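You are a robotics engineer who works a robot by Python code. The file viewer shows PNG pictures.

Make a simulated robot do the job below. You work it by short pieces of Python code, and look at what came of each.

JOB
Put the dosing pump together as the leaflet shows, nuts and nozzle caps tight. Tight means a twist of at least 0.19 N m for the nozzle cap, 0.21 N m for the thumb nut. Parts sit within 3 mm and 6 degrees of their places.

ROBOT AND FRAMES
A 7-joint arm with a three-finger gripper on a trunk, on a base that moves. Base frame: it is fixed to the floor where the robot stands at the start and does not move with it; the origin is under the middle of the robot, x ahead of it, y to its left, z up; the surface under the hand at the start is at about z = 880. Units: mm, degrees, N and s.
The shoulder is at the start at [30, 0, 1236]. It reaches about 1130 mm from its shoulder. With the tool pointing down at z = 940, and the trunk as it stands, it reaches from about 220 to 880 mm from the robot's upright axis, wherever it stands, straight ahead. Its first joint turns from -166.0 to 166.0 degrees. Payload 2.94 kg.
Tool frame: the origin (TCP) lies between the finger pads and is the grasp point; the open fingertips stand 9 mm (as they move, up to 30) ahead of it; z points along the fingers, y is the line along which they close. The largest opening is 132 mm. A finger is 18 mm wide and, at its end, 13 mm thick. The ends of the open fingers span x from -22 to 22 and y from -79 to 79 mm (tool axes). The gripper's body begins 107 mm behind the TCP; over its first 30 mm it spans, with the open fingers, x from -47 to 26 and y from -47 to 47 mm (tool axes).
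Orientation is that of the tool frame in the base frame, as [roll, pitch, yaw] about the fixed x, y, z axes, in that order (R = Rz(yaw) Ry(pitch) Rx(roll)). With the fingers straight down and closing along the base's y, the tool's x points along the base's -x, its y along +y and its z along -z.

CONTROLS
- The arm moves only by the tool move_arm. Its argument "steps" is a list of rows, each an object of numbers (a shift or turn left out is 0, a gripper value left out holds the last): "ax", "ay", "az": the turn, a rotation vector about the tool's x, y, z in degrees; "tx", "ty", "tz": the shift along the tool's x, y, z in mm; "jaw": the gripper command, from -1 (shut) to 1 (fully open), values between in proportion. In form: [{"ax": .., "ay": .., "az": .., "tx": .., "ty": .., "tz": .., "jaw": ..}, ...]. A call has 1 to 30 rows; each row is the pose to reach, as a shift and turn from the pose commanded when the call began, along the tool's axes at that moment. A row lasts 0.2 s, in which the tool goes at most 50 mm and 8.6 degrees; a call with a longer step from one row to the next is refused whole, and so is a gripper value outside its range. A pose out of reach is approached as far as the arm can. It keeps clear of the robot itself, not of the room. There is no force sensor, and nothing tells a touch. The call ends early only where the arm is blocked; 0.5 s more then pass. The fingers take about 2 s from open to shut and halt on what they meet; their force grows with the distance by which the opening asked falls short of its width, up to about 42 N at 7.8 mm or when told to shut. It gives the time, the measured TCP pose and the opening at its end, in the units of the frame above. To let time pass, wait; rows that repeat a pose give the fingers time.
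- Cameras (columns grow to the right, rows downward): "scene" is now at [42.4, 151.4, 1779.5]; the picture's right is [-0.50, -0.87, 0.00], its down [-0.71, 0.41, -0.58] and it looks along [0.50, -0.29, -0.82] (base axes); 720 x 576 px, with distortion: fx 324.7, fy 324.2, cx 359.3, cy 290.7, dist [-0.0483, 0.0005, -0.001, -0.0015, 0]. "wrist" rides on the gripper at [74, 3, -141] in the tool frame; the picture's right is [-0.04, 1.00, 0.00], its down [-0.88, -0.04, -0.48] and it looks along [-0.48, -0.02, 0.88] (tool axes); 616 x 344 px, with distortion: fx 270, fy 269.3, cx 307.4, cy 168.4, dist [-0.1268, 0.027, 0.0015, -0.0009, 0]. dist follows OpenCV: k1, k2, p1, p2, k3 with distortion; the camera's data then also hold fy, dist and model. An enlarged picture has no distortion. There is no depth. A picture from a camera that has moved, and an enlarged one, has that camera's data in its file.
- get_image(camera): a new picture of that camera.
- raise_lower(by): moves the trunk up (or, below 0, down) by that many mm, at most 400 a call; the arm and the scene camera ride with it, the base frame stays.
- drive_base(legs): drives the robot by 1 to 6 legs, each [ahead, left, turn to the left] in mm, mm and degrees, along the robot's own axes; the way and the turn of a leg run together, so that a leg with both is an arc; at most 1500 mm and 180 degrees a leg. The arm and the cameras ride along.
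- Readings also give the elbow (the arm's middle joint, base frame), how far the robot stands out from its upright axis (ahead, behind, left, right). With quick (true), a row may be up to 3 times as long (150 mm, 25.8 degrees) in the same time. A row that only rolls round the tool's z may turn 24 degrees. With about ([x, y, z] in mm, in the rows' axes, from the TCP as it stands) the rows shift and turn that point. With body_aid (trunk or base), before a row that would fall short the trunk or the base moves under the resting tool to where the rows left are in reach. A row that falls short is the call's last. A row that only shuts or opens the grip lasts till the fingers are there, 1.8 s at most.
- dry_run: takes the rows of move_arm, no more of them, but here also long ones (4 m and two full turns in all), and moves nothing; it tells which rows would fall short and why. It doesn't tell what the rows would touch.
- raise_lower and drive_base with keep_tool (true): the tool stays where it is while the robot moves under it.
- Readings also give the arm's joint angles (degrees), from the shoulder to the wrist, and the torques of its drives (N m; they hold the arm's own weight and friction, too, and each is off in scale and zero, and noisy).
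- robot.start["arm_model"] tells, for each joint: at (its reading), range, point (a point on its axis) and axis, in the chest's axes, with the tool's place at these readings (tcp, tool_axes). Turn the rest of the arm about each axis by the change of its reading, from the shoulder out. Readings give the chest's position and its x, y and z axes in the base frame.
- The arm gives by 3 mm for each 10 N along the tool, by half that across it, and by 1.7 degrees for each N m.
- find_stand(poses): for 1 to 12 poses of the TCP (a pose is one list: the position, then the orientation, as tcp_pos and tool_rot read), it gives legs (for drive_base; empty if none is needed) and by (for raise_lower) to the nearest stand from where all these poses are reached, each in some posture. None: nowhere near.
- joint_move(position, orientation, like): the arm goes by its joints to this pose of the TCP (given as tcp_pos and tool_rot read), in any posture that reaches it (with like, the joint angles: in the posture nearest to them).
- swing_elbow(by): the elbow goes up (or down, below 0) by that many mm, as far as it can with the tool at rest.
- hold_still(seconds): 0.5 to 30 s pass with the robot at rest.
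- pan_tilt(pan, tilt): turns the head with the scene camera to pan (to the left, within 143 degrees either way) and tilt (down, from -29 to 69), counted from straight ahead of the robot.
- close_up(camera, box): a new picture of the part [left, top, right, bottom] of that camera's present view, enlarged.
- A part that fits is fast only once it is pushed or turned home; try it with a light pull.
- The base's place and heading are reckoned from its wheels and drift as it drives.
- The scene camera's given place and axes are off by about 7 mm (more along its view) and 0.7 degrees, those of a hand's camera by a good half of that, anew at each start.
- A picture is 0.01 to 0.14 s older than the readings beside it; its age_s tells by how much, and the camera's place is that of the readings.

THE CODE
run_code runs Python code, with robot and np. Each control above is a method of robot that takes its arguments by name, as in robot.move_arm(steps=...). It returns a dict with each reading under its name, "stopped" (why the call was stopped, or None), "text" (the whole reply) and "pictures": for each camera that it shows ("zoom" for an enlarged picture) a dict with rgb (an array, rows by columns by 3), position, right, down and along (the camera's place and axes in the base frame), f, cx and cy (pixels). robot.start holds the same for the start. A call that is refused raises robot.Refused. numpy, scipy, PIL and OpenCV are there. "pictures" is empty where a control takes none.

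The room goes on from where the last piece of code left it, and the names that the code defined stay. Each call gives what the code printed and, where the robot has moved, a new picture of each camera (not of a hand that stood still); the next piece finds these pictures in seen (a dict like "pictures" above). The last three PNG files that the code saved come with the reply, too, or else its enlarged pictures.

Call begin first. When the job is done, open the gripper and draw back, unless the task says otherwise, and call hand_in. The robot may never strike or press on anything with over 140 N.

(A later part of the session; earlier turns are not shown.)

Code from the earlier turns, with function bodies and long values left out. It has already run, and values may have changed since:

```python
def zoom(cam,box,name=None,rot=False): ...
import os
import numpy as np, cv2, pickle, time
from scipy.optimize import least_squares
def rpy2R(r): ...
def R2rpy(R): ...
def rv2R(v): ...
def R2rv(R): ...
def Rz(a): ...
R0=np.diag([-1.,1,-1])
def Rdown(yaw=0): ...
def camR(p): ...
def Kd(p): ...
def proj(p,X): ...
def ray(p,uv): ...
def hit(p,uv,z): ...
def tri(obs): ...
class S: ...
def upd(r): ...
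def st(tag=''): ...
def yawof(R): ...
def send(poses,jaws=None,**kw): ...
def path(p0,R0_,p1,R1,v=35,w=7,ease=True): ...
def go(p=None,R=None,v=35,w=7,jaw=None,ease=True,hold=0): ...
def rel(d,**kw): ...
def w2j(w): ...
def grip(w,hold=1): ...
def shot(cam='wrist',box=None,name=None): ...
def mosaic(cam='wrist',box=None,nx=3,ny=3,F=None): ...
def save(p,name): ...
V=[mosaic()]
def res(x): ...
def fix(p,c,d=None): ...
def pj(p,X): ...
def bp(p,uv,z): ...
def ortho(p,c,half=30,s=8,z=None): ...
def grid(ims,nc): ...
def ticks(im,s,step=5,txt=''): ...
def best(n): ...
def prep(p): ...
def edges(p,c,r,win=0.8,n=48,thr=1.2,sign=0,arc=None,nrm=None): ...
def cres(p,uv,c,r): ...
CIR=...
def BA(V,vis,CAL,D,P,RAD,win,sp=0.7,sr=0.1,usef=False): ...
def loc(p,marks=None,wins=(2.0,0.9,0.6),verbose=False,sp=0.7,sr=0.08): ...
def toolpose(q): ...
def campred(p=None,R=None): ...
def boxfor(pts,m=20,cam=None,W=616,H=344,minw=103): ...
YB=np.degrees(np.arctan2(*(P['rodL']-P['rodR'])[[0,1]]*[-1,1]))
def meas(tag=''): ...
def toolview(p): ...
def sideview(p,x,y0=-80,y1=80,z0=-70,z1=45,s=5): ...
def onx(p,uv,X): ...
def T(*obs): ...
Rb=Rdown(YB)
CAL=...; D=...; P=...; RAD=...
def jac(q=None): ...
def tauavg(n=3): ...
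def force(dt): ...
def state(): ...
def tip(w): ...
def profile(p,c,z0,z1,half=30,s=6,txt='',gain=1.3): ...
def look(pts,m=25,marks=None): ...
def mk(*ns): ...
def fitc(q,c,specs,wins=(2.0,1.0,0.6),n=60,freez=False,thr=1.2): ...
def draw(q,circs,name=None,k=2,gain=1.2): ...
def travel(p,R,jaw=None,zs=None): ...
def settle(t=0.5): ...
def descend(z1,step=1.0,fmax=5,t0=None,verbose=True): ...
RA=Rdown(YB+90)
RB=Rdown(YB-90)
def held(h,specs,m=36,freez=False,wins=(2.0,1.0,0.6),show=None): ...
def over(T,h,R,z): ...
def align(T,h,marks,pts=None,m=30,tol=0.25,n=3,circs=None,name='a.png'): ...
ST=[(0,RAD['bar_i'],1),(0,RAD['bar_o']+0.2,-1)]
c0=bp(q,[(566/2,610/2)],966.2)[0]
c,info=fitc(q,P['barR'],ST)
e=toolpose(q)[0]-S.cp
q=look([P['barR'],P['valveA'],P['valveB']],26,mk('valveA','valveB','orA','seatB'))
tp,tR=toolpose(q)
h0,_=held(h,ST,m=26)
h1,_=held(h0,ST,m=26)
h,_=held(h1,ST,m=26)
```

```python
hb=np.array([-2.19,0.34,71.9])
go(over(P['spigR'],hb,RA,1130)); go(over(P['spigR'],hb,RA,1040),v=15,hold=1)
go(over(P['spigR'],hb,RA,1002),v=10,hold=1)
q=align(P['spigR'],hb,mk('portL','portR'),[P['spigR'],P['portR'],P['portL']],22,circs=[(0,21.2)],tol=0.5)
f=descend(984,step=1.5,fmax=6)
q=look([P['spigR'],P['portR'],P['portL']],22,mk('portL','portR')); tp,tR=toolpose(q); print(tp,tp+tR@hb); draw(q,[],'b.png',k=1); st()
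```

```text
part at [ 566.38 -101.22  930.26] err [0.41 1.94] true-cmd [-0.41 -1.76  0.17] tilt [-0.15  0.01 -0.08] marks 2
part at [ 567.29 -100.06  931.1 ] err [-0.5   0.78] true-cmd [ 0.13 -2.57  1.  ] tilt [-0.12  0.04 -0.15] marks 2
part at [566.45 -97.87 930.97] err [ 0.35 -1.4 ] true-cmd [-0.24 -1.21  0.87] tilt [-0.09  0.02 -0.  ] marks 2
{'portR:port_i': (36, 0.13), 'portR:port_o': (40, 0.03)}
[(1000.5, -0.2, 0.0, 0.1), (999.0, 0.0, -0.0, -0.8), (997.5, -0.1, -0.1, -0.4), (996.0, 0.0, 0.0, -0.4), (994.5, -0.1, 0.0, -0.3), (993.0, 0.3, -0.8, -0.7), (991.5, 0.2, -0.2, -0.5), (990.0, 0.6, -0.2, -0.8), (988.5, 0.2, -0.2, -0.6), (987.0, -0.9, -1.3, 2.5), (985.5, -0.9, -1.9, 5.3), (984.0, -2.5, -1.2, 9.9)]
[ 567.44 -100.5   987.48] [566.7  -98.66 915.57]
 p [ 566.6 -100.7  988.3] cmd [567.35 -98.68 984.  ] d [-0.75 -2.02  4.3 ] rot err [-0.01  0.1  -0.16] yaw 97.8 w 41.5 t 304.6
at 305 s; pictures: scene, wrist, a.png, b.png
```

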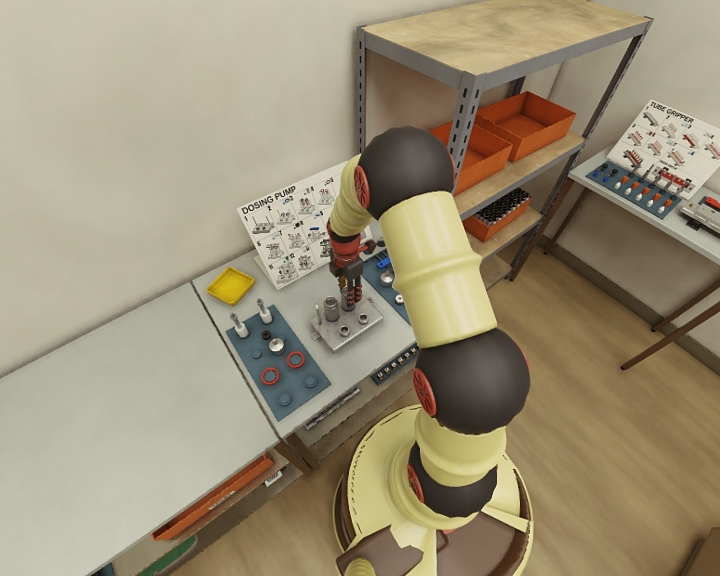

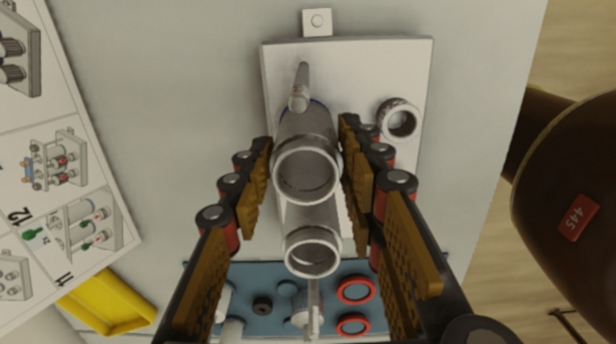

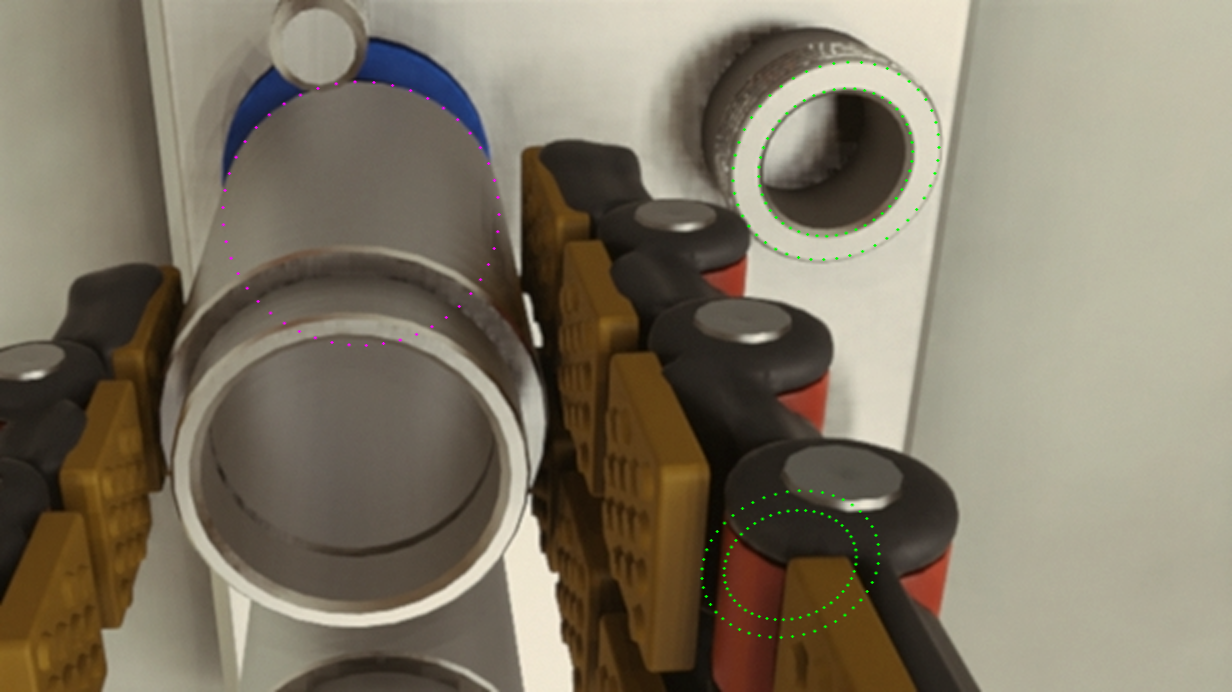

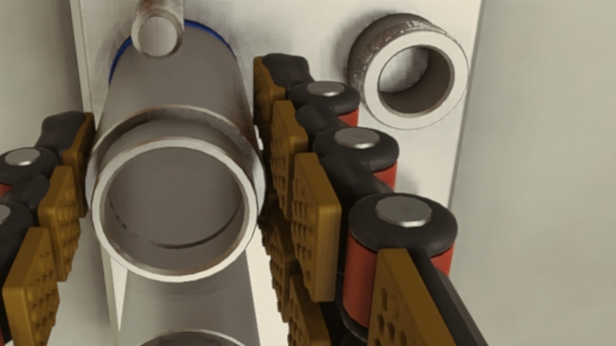

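```python
rel([-0.3,-0.3,3]); grip(54); settle(0.6); rel([0,0,40],v=10); 
MID=(P['spigL']+P['spigR'])/2
Q=[]
for R in [RA,Rb,RB]:
    go([MID[0],MID[1],1075],R,jaw=w2j(110),hold=1); settle()
    q=look([P['spigL']+[0,0,72],P['spigR']+[0,0,72],P['portL'],P['portR']],22,mk('portL','portR','rodL','rodR')); Q.append(q); print(toolpose(q)[0]-S.cp,q['fit'])
def fitmulti(Q,c,specs,wins=(2.0,1.0,0.6),freer=True):
    c=np.array(c,float); rs=np.array([s[1] for s in specs],float)
    for win in wins:
        E=[(q,i,edges(q,c+[0,0,s[0]],rs[i],win,n=60,sign=s[2])) for q in Q for i,s in enumerate(specs)]; E=[t for t in E if len(t[2])>=5]
        f=lambda x: np.concatenate([cres(q,e,x[:3]+[0,0,specs[i][0]],x[3+i]) for q,i,e in E]+[(x[3:]-[s[1] for s in specs])*(0.5 if freer else 50)])
        s_=least_squares(f,np.r_[c,rs],loss='cauchy',f_scale=win/4); c=s_.x[:3]; rs=s_.x[3:]
    return c,rs,float(np.median(abs(s_.fun))),len(s_.fun)
for n,m in [('bL','spigL'),('bR','spigR')]:
    r_=fitmulti(Q,[*P[m][:2],996],ST); P[n]=r_[0]; print(n,r_,P[n]-P[m])
save(grid([draw(q,[(P[n],r,i) for n in('bL','bR') for i,r in enumerate((15.5,18.4))],k=1) for q in Q],2),'a.png')
```

```text
[ 0.21 -0.45  1.31] {'portL:port_i': (28, 0.14), 'portL:port_o': (40, 0.05), 'portR:port_i': (40, 0.12), 'portR:port_o': (40, 0.03)}
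[-1.21  0.42  1.23] {'portL:port_i': (33, 0.06), 'portL:port_o': (40, 0.03), 'portR:port_i': (33, 0.08), 'portR:port_o': (38, 0.05), 'rodL:rod': (14, 0.36), 'rodR:rod': (36, 0.12)}
[-0.11  0.19  0.21] {'portL:port_i': (31, 0.04), 'portL:port_o': (40, 0.04), 'portR:port_i': (32, 0.18), 'portR:port_o': (33, 0.1)}
bL (array([557.61, -35.87, 996.1 ]), array([15.57, 18.35]), 0.1442123279014602, 327) [-0.32 -0.01 71.61]
bR (array([566.89, -98.74, 995.74]), array([15.7 , 18.23]), 0.12716030894924657, 314) [ 0.1   0.53 71.24]
at 319 s; pictures: scene, wrist, a.png
```

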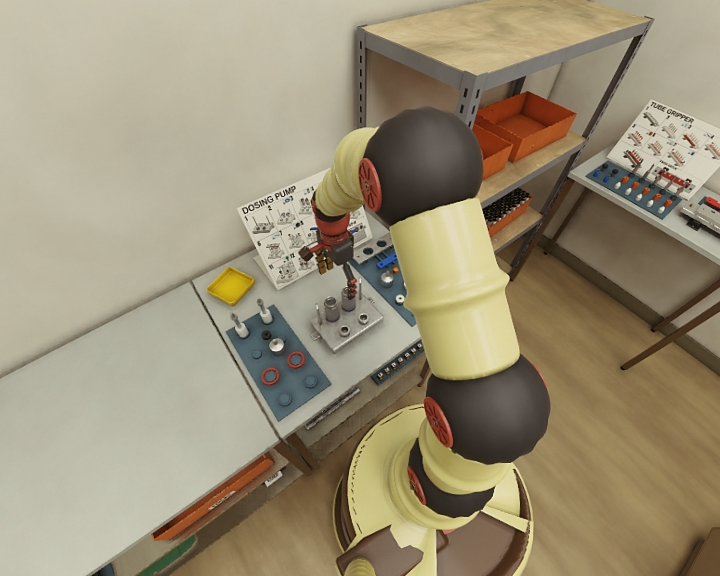

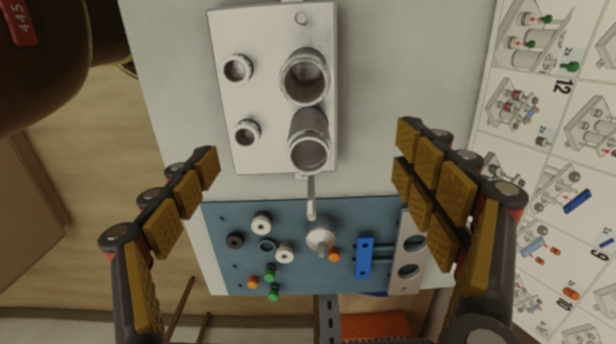

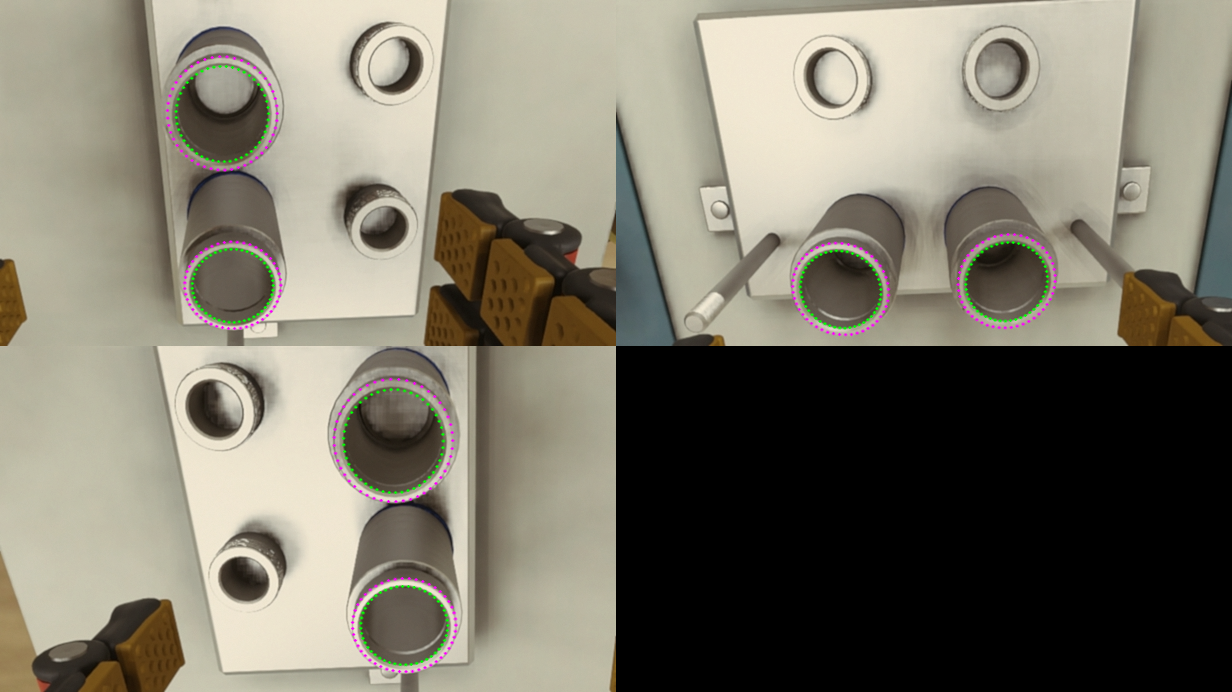

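```python
lib10=r'''
def hover(n,R,w,z,specs,m=36,marks=None,zs=1085,name='a.png'):
    travel([*P[n][:2],z],R,jaw=w2j(w),zs=zs); settle()
    return spot(n,specs,m,marks,name)
def spot(n,specs,m=36,marks=None,name='a.png'):
    v=shot('wrist',boxfor([P[n]]+[P[a] for a,k,s in (marks or [])],m if not marks else 20))
    q=loc(v,marks) if marks else fix(v,CAL)
    tp,tR=toolpose(q); c,info=fitc(q,P[n],specs,wins=(2.5,1.2,0.6))
    # average of picture pose and command for the height
    print(n,'at',c,'moved',c-P[n],info,'true-cmd',tp-S.cp,'in tool',tR.T@(c-tp))
    if name: draw(q,[(c+[0,0,s[0]],s[1]) for s in specs],name,k=1)
    S.e=tp-S.cp; S.c=c; S.info=info; S.h=tR.T@(c-tp); S.q_=q
    return info is not None and np.linalg.norm((c-P[n])[:2])<3 and sum(i[0] for i in info)>25
def lower(z,h0=(0,0),v=8):
    d=S.cR@np.array([S.h[0]-h0[0],S.h[1]-h0[1],0])
    go([S.cp[0]+d[0],S.cp[1]+d[1],S.cp[2]]); go([S.cp[0],S.cp[1],z],v=v,hold=1); settle()
'''
open('lib10.py','w').write(lib10); exec(lib10)
SR=[(0,RAD['red_i'],1)]
ok=hover('red1',Rb,62,950,SR,name='b.png'); assert ok
lower(923.5,(-0.3,0.3)); spot('red1',SR); h=S.h.copy(); h[2]-=S.e[2]/2
h0,_=held(h,SR)
grip(45.5); settle(0.8); st(); rel([0,0,20],v=8,hold=1)
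h,_=held(h0,SR,show='a.png'); held(h,SR,freez=True);
```

```text
red1 at [483.27 123.26 900.74] moved [ 0.04 -0.38  0.  ] [(60, 0.28, 0.28)] true-cmd [-0.87 -0.87  1.67] in tool [-0.99  0.54 50.93]
red1 at [483.38 124.   900.74] moved [0.16 0.36 0.  ] [(60, 0.13, 0.13)] true-cmd [-0.52 -0.23  0.28] in tool [-0.06  0.32 23.04]
held [-0.02  0.33 22.9 ] [(60, 0.12, 0.12)]
 p [484.2 123.6 923.8] cmd [483.87 123.97 923.5 ] d [ 0.33 -0.37  0.3 ] rot err [-0.4  -0.06  0.04] yaw 8.0 w 48.9 t 332.3
held [ 0.41  0.29 22.9 ] [(60, 0.15, 0.16)]
held [ 1.16  0.39 21.46] [(60, 0.0, 0.03)]
at 334 s; pictures: scene, wrist, b.png, a.png
```

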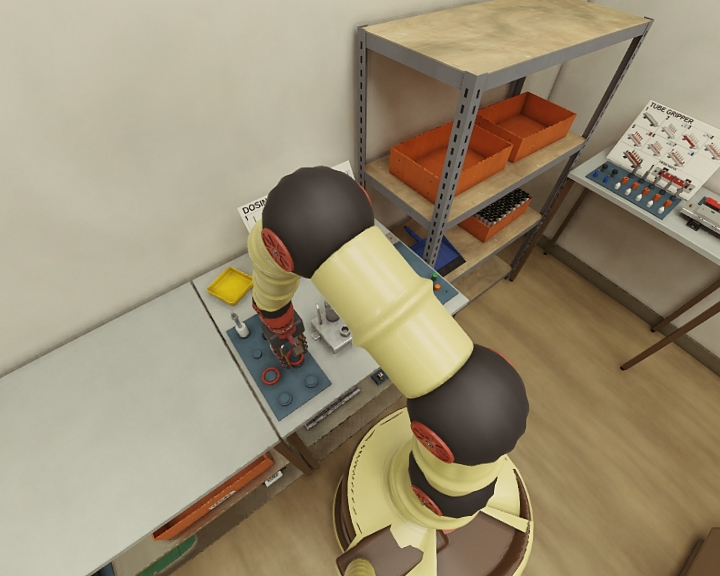

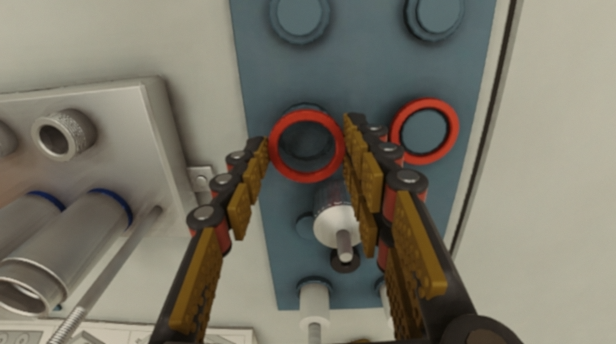

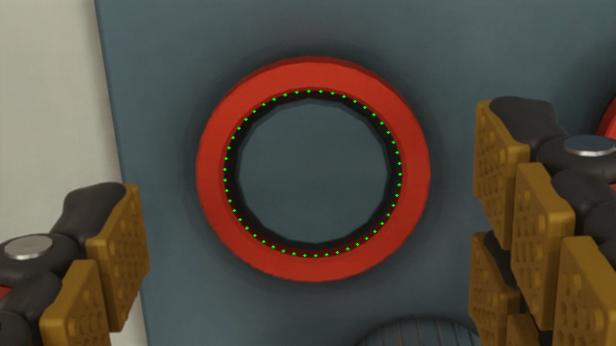

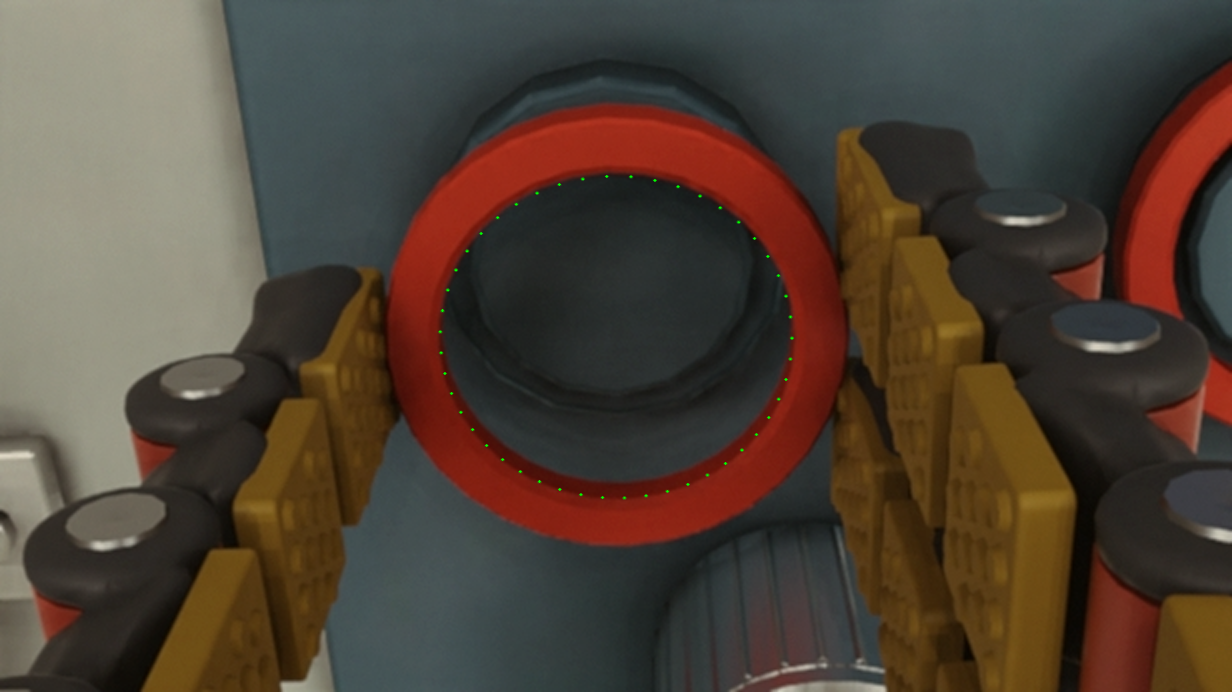

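```python
RAD['b_i']=15.6; RAD['b_o']=18.3
CIR+=[('bL','b_i',1),('bL','b_o',-1),('bR','b_i',1),('bR','b_o',-1)]
travel(over(P['bL'],h,RA,1028),RA,zs=1075)
q=align(P['bL'],h,mk('bR','portL','portR'),[P['bL'],P['bR'],P['portR']],22,circs=[(0,19)],tol=0.45)
f=descend(1010,step=1.5,fmax=3)
q=look([P['bL'],P['bR'],P['portR']],22,mk('bR','portL','portR')); tp,tR=toolpose(q); print(tp,tp+tR@h); draw(q,[],'b.png',k=1); st()
```

```text
part at [ 557.64  -35.67 1005.13] err [-0.03 -0.19] true-cmd [-0.07  0.26  0.03] tilt [-0.15 -0.26 -0.01] marks 6
{'portL:port_i': (28, 0.21), 'portL:port_o': (33, 0.07), 'portR:port_i': (40, 0.09), 'portR:port_o': (40, 0.05), 'bR:b_i': (32, 0.04), 'bR:b_o': (40, 0.14)}
[(1026.5, 0.3, -0.1, -0.2), (1025.0, -0.1, -0.2, 0.1), (1023.5, -0.0, 0.3, 0.2), (1022.0, 0.0, -0.2, -0.2), (1020.5, 0.1, 0.1, -0.3), (1019.0, -0.1, 0.1, 0.2), (1017.5, -0.4, 0.1, -0.6), (1016.0, 0.0, -0.1, 0.0), (1014.5, 0.2, 0.2, -0.5), (1013.0, -2.0, 0.3, 3.8)]
[ 558.48  -36.36 1015.23] [558.27 -36.87 992.34]
 p [ 557.9  -35.7 1015.9] cmd [ 557.84  -35.43 1013.  ] d [ 0.06 -0.27  2.9 ] rot err [-0.2  -0.03 -0.06] yaw 97.9 w 48.9 t 353.4
at 353 s; pictures: scene, wrist, a.png, b.png
```

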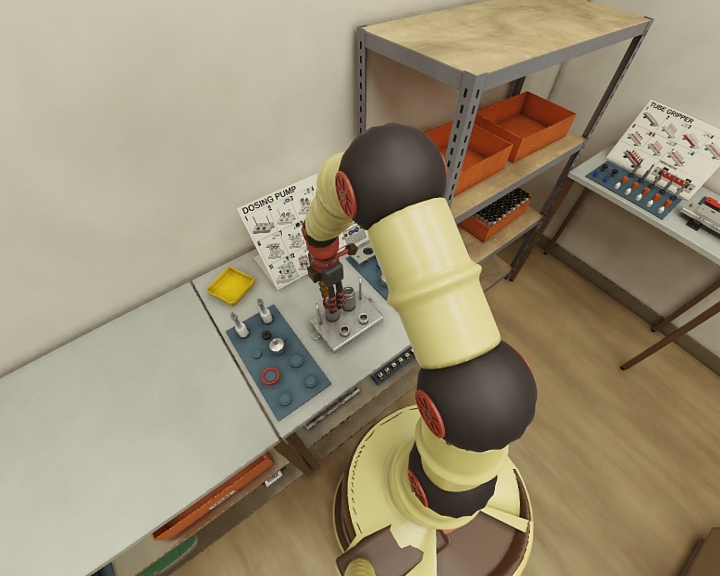

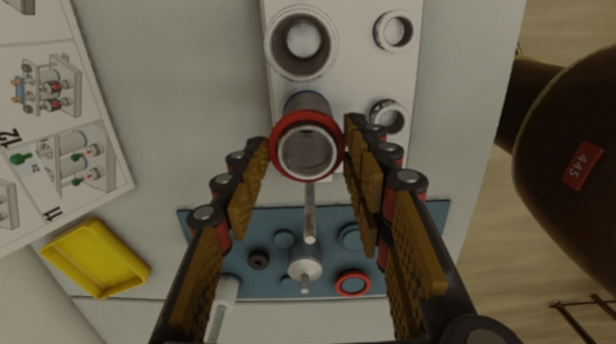

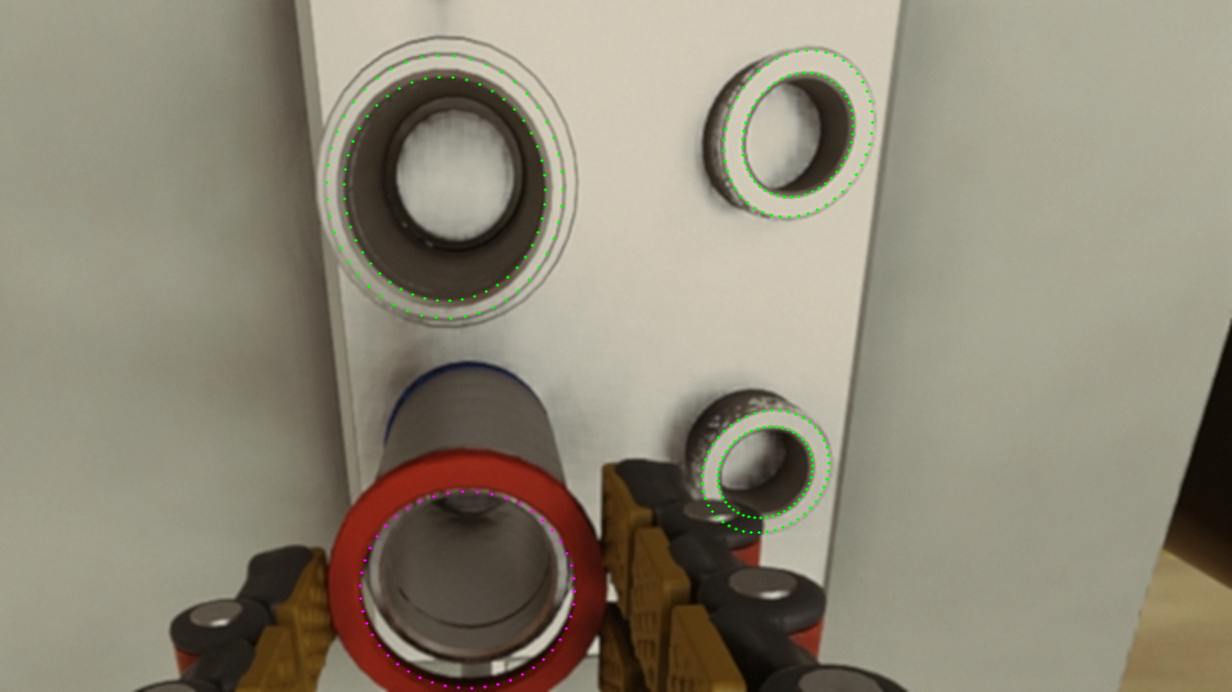

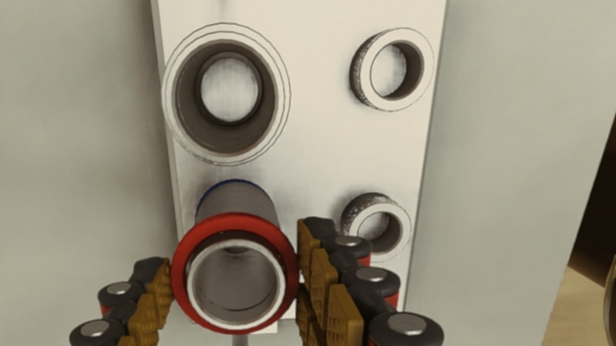

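```python
rel([0,0,1.5]); grip(58); settle(0.6); rel([0,0,35],v=10,hold=1); settle()
q=look([P['bL'],P['bR'],P['portR']],26,mk('bR','portL','portR')); c,info=fitc(q,[*P['bL'][:2],991],[(0,25,1,(20,180))],freez=True); print(c,info)
draw(q,[(c,25)],'c.png')
RAD['red_i']=19.0; SR=[(0,19.0,1)]
ok=hover('red2',Rb,62,950,SR,name=None); assert ok
lower(923.5,(-0.3,0.3)); spot('red2',SR); h=S.h.copy(); h[2]-=S.e[2]/2
h0,_=held(h,SR)
grip(45.5); settle(0.8); st(); rel([0,0,20],v=8,hold=1)
h,_=held(h0,SR,show='a.png'); held(h,SR,freez=True);
```

```text
[557.56 -35.66 990.52] [(60, 0.0, 0.04)]
red2 at [472.29 206.17 900.93] moved [ 0.86 -1.71  0.  ] [(60, 0.07, 0.07)] true-cmd [-1.1  -1.91 -0.19] in tool [-1.84  0.28 48.88]
red2 at [471.7  208.66 900.93] moved [0.27 0.78 0.  ] [(60, 0.1, 0.1)] true-cmd [-1.01  1.79 -0.09] in tool [ 0.48 -1.01 22.49]
held [ 0.46 -1.   22.53] [(60, 0.08, 0.08)]
 p [472.2 207.9 922.8] cmd [472.96 208.07 923.5 ] d [-0.76 -0.17 -0.7 ] rot err [-0.37 -0.25  0.04] yaw 8.0 w 49.4 t 370.9
held [ 0.27  0.42 22.53] [(53, 0.08, 0.13)]
held [ 0.99  0.28 21.42] [(60, 0.01, 0.15)]
at 373 s; pictures: scene, wrist, c.png, a.png
```

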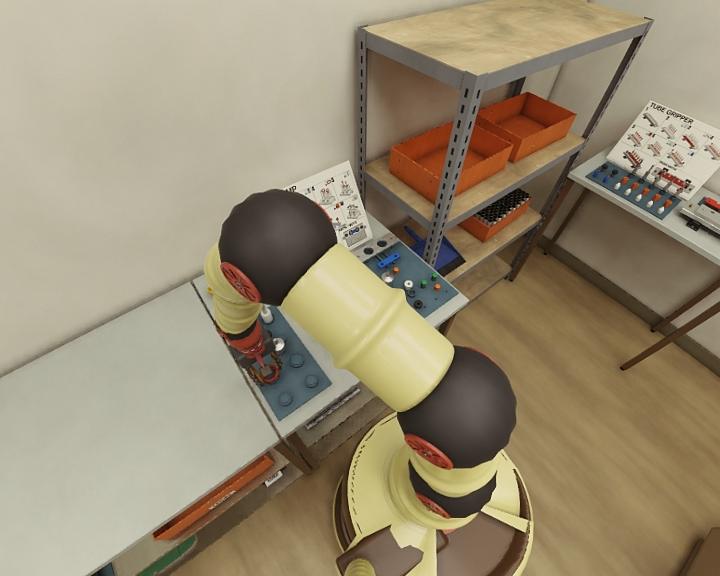

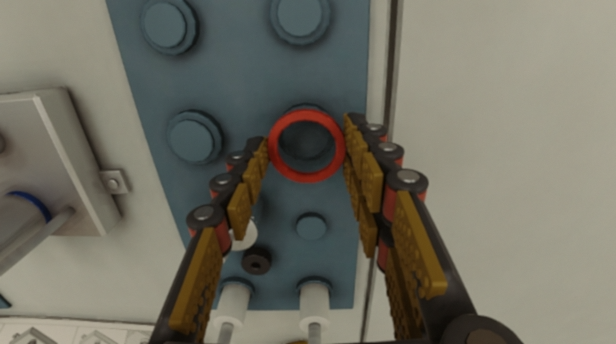

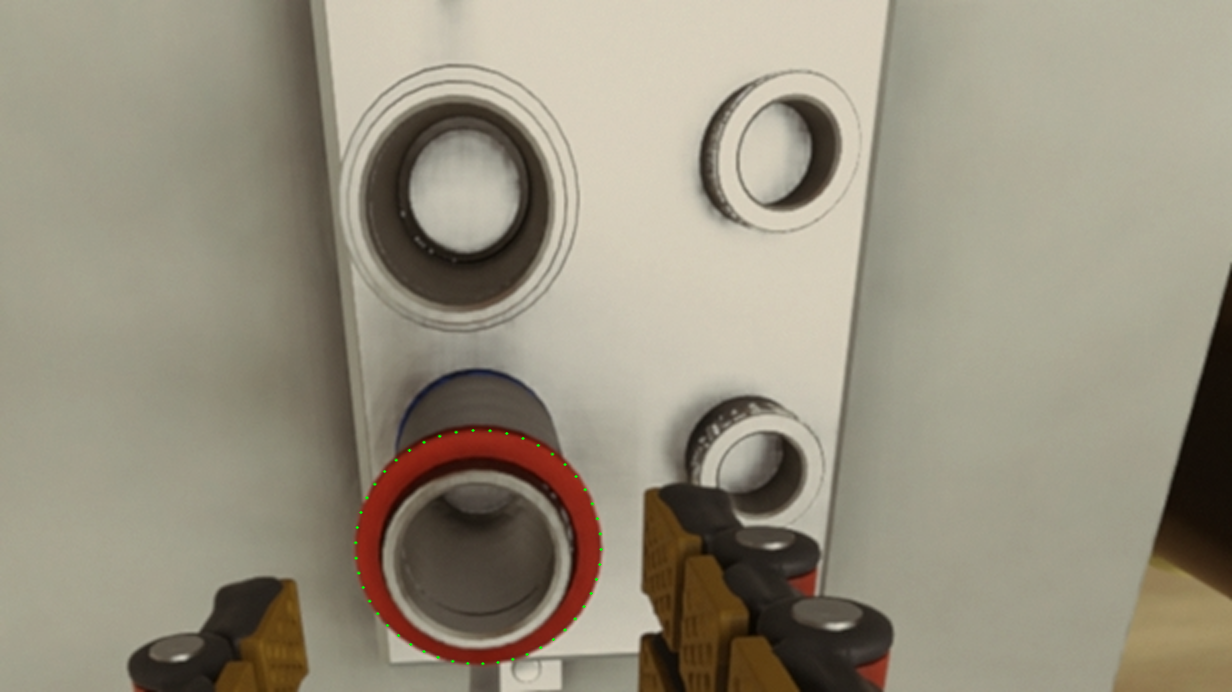

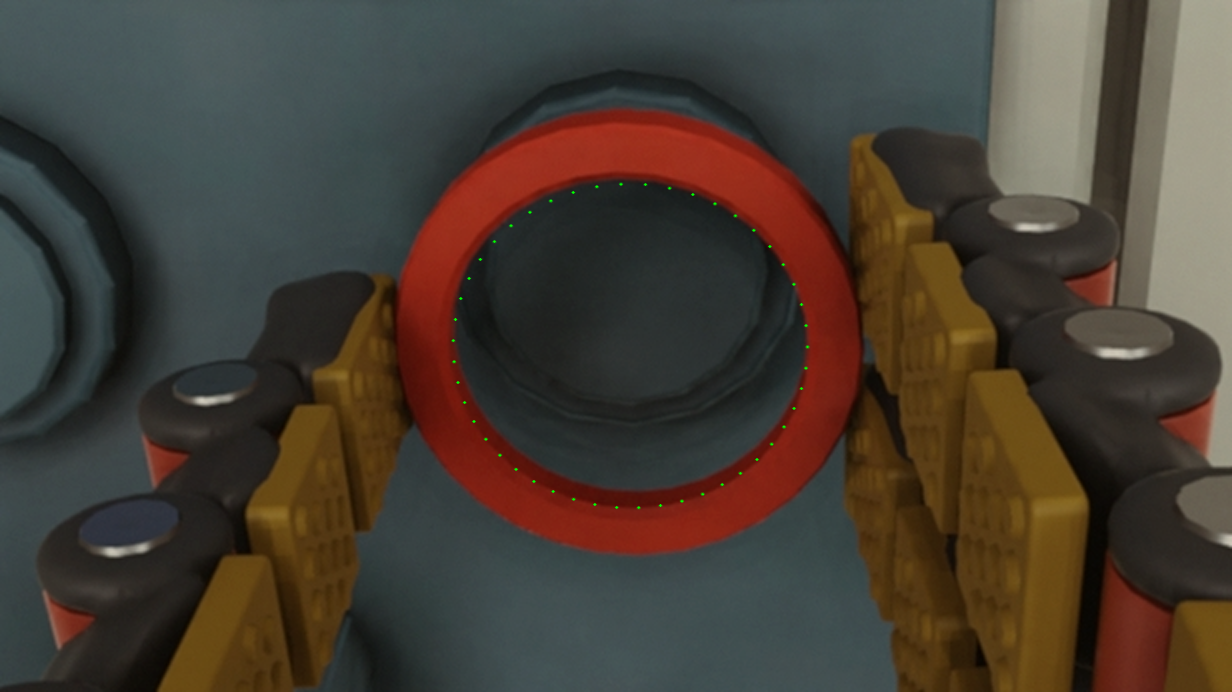

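```python
lib11=r'''
def fittilt(q,c,specs,wins=(1.2,0.8,0.5),freez=False,n=72):
    """centre and tilt (deg about x, y of q's world) of concentric circles"""
    x=np.r_[np.array(c,float),0,0]; c0=np.array(c,float)
    Rc=np.stack([q['right'],q['down'],q['along']])
    for win in wins:
        N=rv2R([x[3],x[4],0])
        E=[(s,edges(q,x[:3]+N[:,2]*s[0],s[1],win,n=n,sign=s[2],nrm=N,arc=s[3] if len(s)>3 else None)) for s in specs]; E=[(s,np.c_[(e-[q['cx'],q['cy']])/q['f'],np.ones(len(e))]@Rc) for s,e in E if len(e)>=5]
        def f(x):
            N=rv2R([x[3],x[4],0]); o=[]
            for s,v in E:
                cc=x[:3]+N[:,2]*s[0]; t=((cc-q['position'])@N[:,2])/(v@N[:,2]); o.append(np.linalg.norm(q['position']+v*t[:,None]-cc,axis=1)-s[1])
            return np.concatenate(o+[[(x[2]-c0[2])*(0.05 if freez else 5)],x[3:]*0.01])
        s_=least_squares(f,x,loss='cauchy',f_scale=win/4); x=s_.x
    return x,float(np.median(abs(s_.fun))),len(s_.fun)
'''
open('lib11.py','w').write(lib11); exec(lib11)
for fz in (False,True): print(fittilt(S.hq,R0@h,SR,freez=fz))
```

```text
(array([ -0.59,   0.19, -22.53,   3.18,  -2.11]), 0.08034757538150927, 74)
(array([ -1.38,   0.16, -20.61,   3.3 ,  -0.14]), 0.035834965785921824, 74)
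at 373 s; pictures: none, as the robot has not moved
```

```python
h=np.array([0.75,0.18,22.1])
R=Rz(YB-90)@rv2R([-3.2,0,0])@R0
def overh(T,h,R,zc):
    return np.array([T[0],T[1],zc])-R@h
travel(overh(P['bR'],h,R,1006),R,zs=1075)
q=align(P['bR'],h,mk('bL','portL','portR'),[P['bL'],P['bR'],P['portL']],22,circs=[(0,19)],tol=0.45)
f=descend(1010,step=1.5,fmax=3)
q=look([P['bL'],P['bR'],P['portL']],22,mk('bL','portL','portR')); tp,tR=toolpose(q); print(tp,tp+tR@h); draw(q,[],'b.png',k=1); st()
```

```text
part at [ 566.37  -98.14 1007.04] err [ 0.52 -0.6 ] true-cmd [-0.51  0.7   1.04] tilt [-0.25  0.02  0.15] marks 6
part at [ 566.55  -99.02 1006.4 ] err [0.35 0.28] true-cmd [-0.87  0.43  0.4 ] tilt [-0.26 -0.    0.12] marks 6
{'portL:port_i': (32, 0.08), 'portL:port_o': (38, 0.15), 'portR:port_i': (33, 0.17), 'portR:port_o': (29, 0.25), 'bL:b_i': (29, 0.12), 'bL:b_o': (38, 0.27)}
[(1026.6, 0.1, -0.2, 0.4), (1025.1, 0.1, -0.3, -0.6), (1023.6, -0.4, 0.2, 0.1), (1022.1, 0.3, -0.3, -0.5), (1020.6, 0.1, -0.4, -0.4), (1019.1, -1.2, -0.6, 0.1), (1017.6, -1.2, 0.2, 0.3), (1016.1, -0.9, -0.7, 0.2), (1014.6, -0.8, -0.0, -0.5), (1013.1, -1.2, -0.3, 0.1), (1011.6, -0.6, 0.3, 0.5), (1010.1, -1.6, 0.5, 5.9)]
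[ 569.52  -99.9  1011.95] [568.35 -99.39 989.87]
 p [ 568.  -100.6 1014.1] cmd [ 568.56  -99.94 1010.08] d [-0.56 -0.66  4.02] rot err [-0.31  0.06  0.14] yaw -81.9 w 49.4 t 395.1
at 395 s; pictures: scene, wrist, a.png, b.png
```

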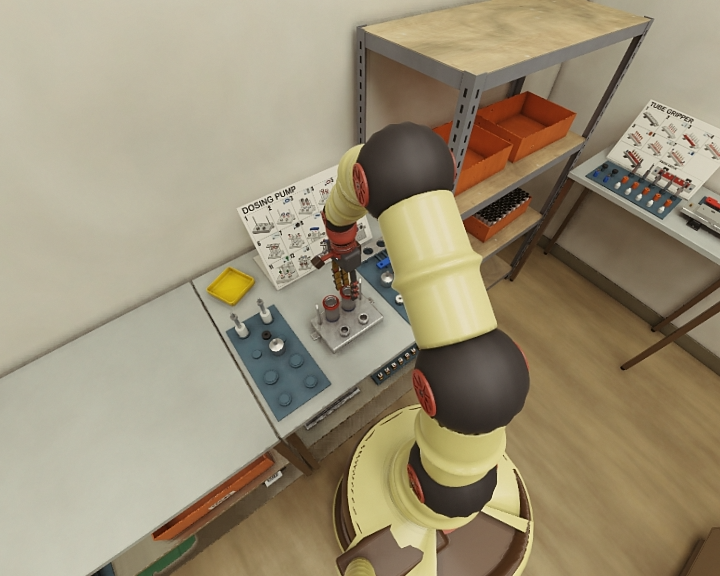

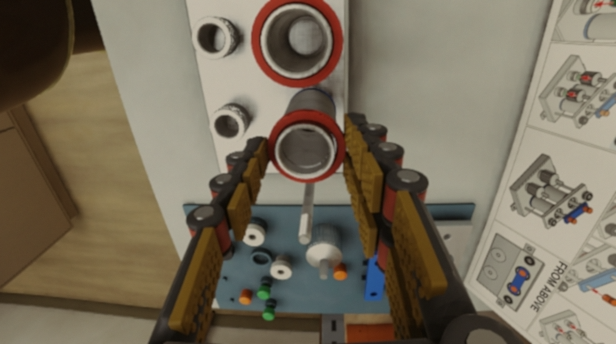

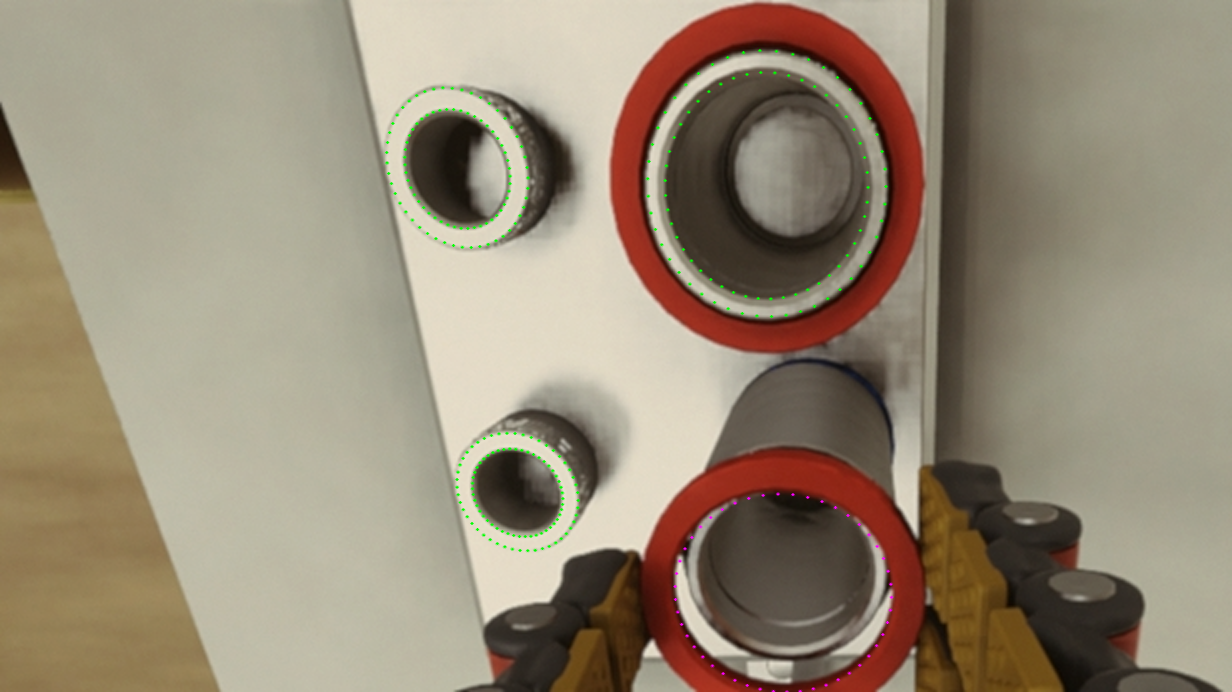

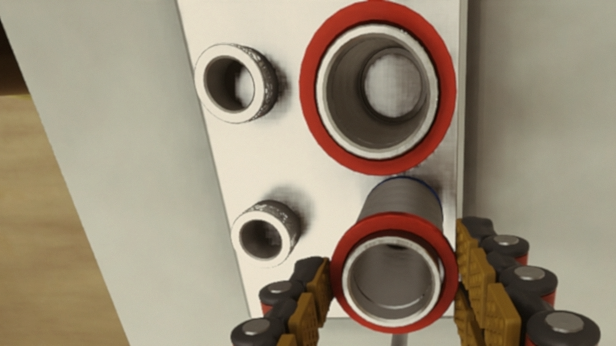

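```python
rel([-0.8,0,2]); grip(58); settle(0.6); rel([0,0,40],v=10)
Q=[]
for R in [RB,RA]:
    if R is RA: go(None,Rb)
    go([MID[0],MID[1],1075],R,jaw=w2j(110),hold=1); settle()
    q=look([P['spigL']+[0,0,72],P['spigR']+[0,0,72],P['portL'],P['portR']],27,mk('portL','portR')); Q.append(q); print(toolpose(q)[0]-S.cp,q['fit'])
for n,m in [('bL','spigL'),('bR','spigR')]:
    r_=fitmulti(Q,P[n],[(0,15.6,1),(0,18.3,-1)]); print(n,r_,r_[0]-P[m]); P[n]=np.r_[r_[0][:2],996.0]
    r_=fitmulti(Q,[*P[n][:2],990.5],[(0,25,1)]); print(' ring',r_); P['r'+n[1]]=r_[0]
save(grid([draw(q,[(P[n],r,i) for n in('bL','bR') for i,r in enumerate((15.5,18.4))]+[(P[n],25,2) for n in('rL','rR')],k=1) for q in Q],2),'a.png')
VF=[fix(V[i],CAL,D[i]) for i in range(len(V))]
for n in('pisA','pisB'):
    print(n,'head',fitmulti([VF[1],VF[2],VF[6]],[*P[n][:2],931],[(0,14.8,-1)],wins=(3,2,1,0.6)))
    print(n,'collar',fitmulti([VF[1],VF[2],VF[6]],[*P[n][:2],992],[(0,10,0)],wins=(2,1,0.6)))
travel([*P['pisA'][:2],1060],RA,jaw=w2j(40),zs=1085); settle()
q=look([P['pisA'],P['pisA']-[0,0,128]],22); draw(q,[(P['pisA'],3.5),(P['pisA']-[0,0,20],10),(P['pisA']-[0,0,81.5],15)],'b.png');
```

```text
[ 0.58 -0.3   1.65] {'portL:port_i': (30, 0.08), 'portL:port_o': (40, 0.05), 'portR:port_i': (31, 0.18), 'portR:port_o': (34, 0.08)}
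[ 0.98 -0.86  0.4 ] {'portL:port_i': (30, 0.14), 'portL:port_o': (40, 0.09), 'portR:port_i': (40, 0.1), 'portR:port_o': (40, 0.06)}
bL (array([557.86, -35.87, 996.93]), array([16.44, 18.63]), 0.06741114554589167, 196) [-0.06 -0.01 72.44]
 ring (array([557.66, -36.03, 991.41]), array([24.91]), 0.05492107087710352, 101)
bR (array([567.74, -98.89, 996.5 ]), array([15.46, 18.67]), 0.08497402020959033, 210) [ 0.94  0.39 72.  ]
 ring (array([567.19, -98.66, 991.37]), array([24.94]), 0.07200150499955882, 103)
pisA head (array([661.72, 148.6 , 931.27]), array([15.09]), 0.08281319235049267, 142)
pisA collar (array([661.87, 148.58, 992.48]), array([9.98]), 0.07964589337944616, 143)
pisB head (array([649.95, 232.92, 931.22]), array([15.07]), 0.10034698781752027, 143)
pisB collar (array([649.96, 232.87, 992.53]), array([9.94]), 0.07563267781765681, 107)
at 415 s; pictures: scene, wrist, a.png, b.png
```

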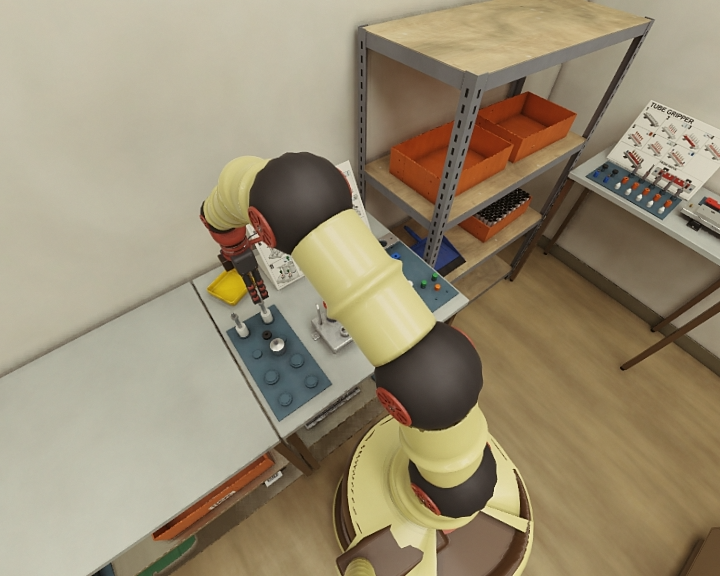

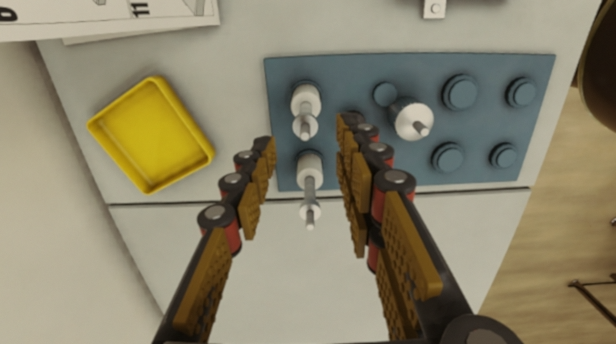

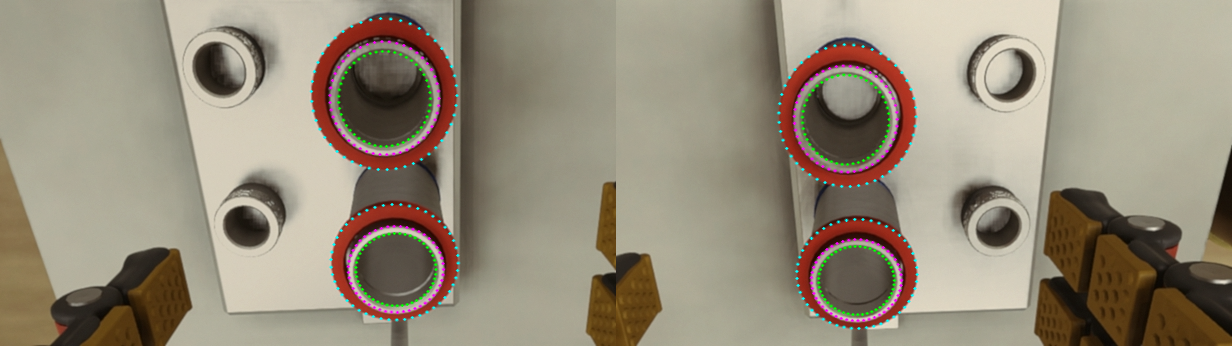

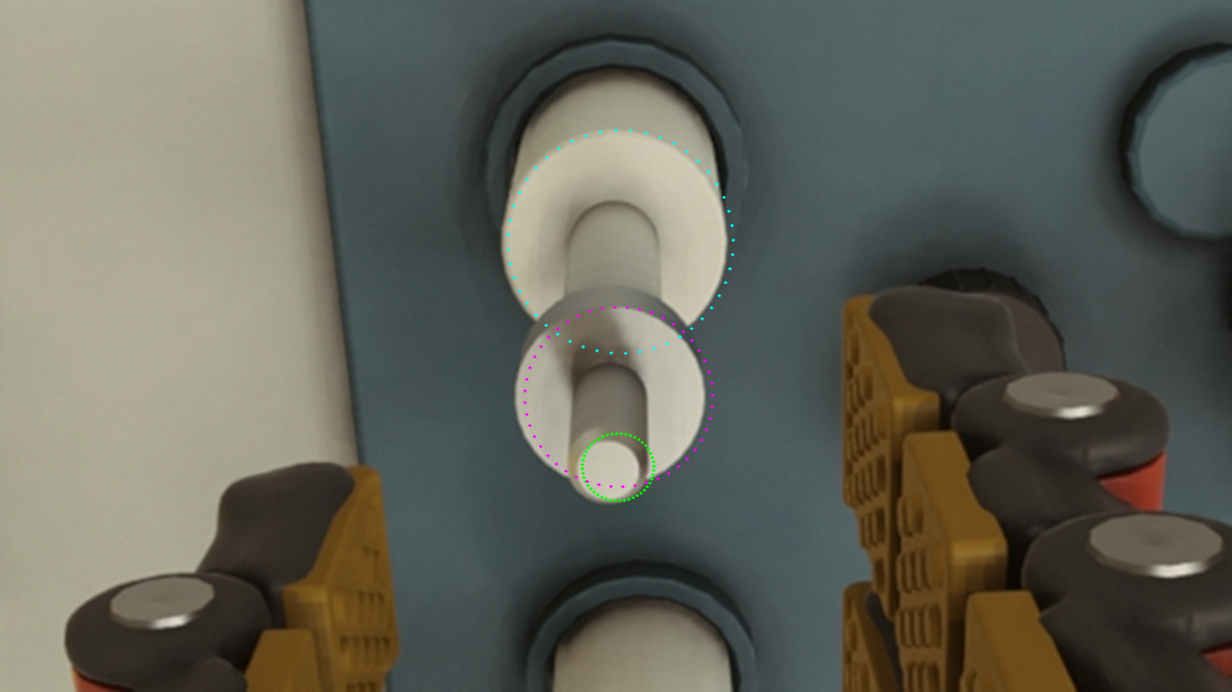

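```python
P['pisA']=np.array([661.85,148.6,992.5]); P['pisB']=np.array([649.95,232.9,992.5])
SC=[(0,9.98,0)]; SH=[(0,15.08,-1)]; SPIN=[(0,3.0,-1)]
def pickpis(n):
    assert spot(n,SC+[(-61.25,15.08,-1)],m=24,name=None)
    lower(1009,(-0.3,0.3)); spot(n,SC+[(-61.25,15.08,-1)],m=24,name=None); h=S.h.copy(); h[2]-=S.e[2]/2
    hc,a=held(h,SC,m=24); hh,b=held(h+[0,0,61.25],SH,m=24)
    assert np.linalg.norm(hc[:2])<2
    grip(14); settle(0.8); st()
    t0=tauavg(2); rel([0,0,5],v=3); print('F',force(tauavg(2)-t0)); rel([0,0,20],v=6,hold=1); settle()
    hc,a=held(hc,SC,m=24); hh,b=held(hh,SH,m=24); hp,c=held(hc-[0,0,20],SPIN,m=24,wins=(1.2,0.8,0.5)); save(grid([a,b,c],2),'a.png')
    return hc,hh,hp
hc,hh,hp=pickpis('pisA')
```

```text
pisA at [662.09 148.62 992.5 ] moved [0.24 0.02 0.  ] [(53, 0.04, 0.04), (30, -0.07, 0.13)] true-cmd [ 0.14 -0.62  1.52] in tool [-0.87 -1.21 69.01]
pisA at [661.68 147.58 992.5 ] moved [-0.17 -1.02  0.  ] [(54, 0.06, 0.07), (32, -0.13, 0.13)] true-cmd [ 0.4 -2.2  1.3] in tool [-0.71  1.16 17.8 ]
held [-0.47  1.18 17.15] [(52, 0.03, 0.03)]
held [-0.86  0.86 78.4 ] [(48, -0.1, 0.1)]
 p [ 661.   148.5 1009.4] cmd [ 662.58  149.36 1009.  ] d [-1.58 -0.86  0.4 ] rot err [-0.    0.   -0.06] yaw 97.9 w 19.3 t 420.7
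F [-0.1  -0.03  0.28]
held [-1.    0.11 17.15] [(54, 0.06, 0.08)]
held [-0.88  0.62 78.4 ] [(40, -0.07, 0.1)]
held [-1.61  0.02 -2.85] [(60, 0.08, 0.08)]
at 426 s; pictures: scene, wrist, a.png
```

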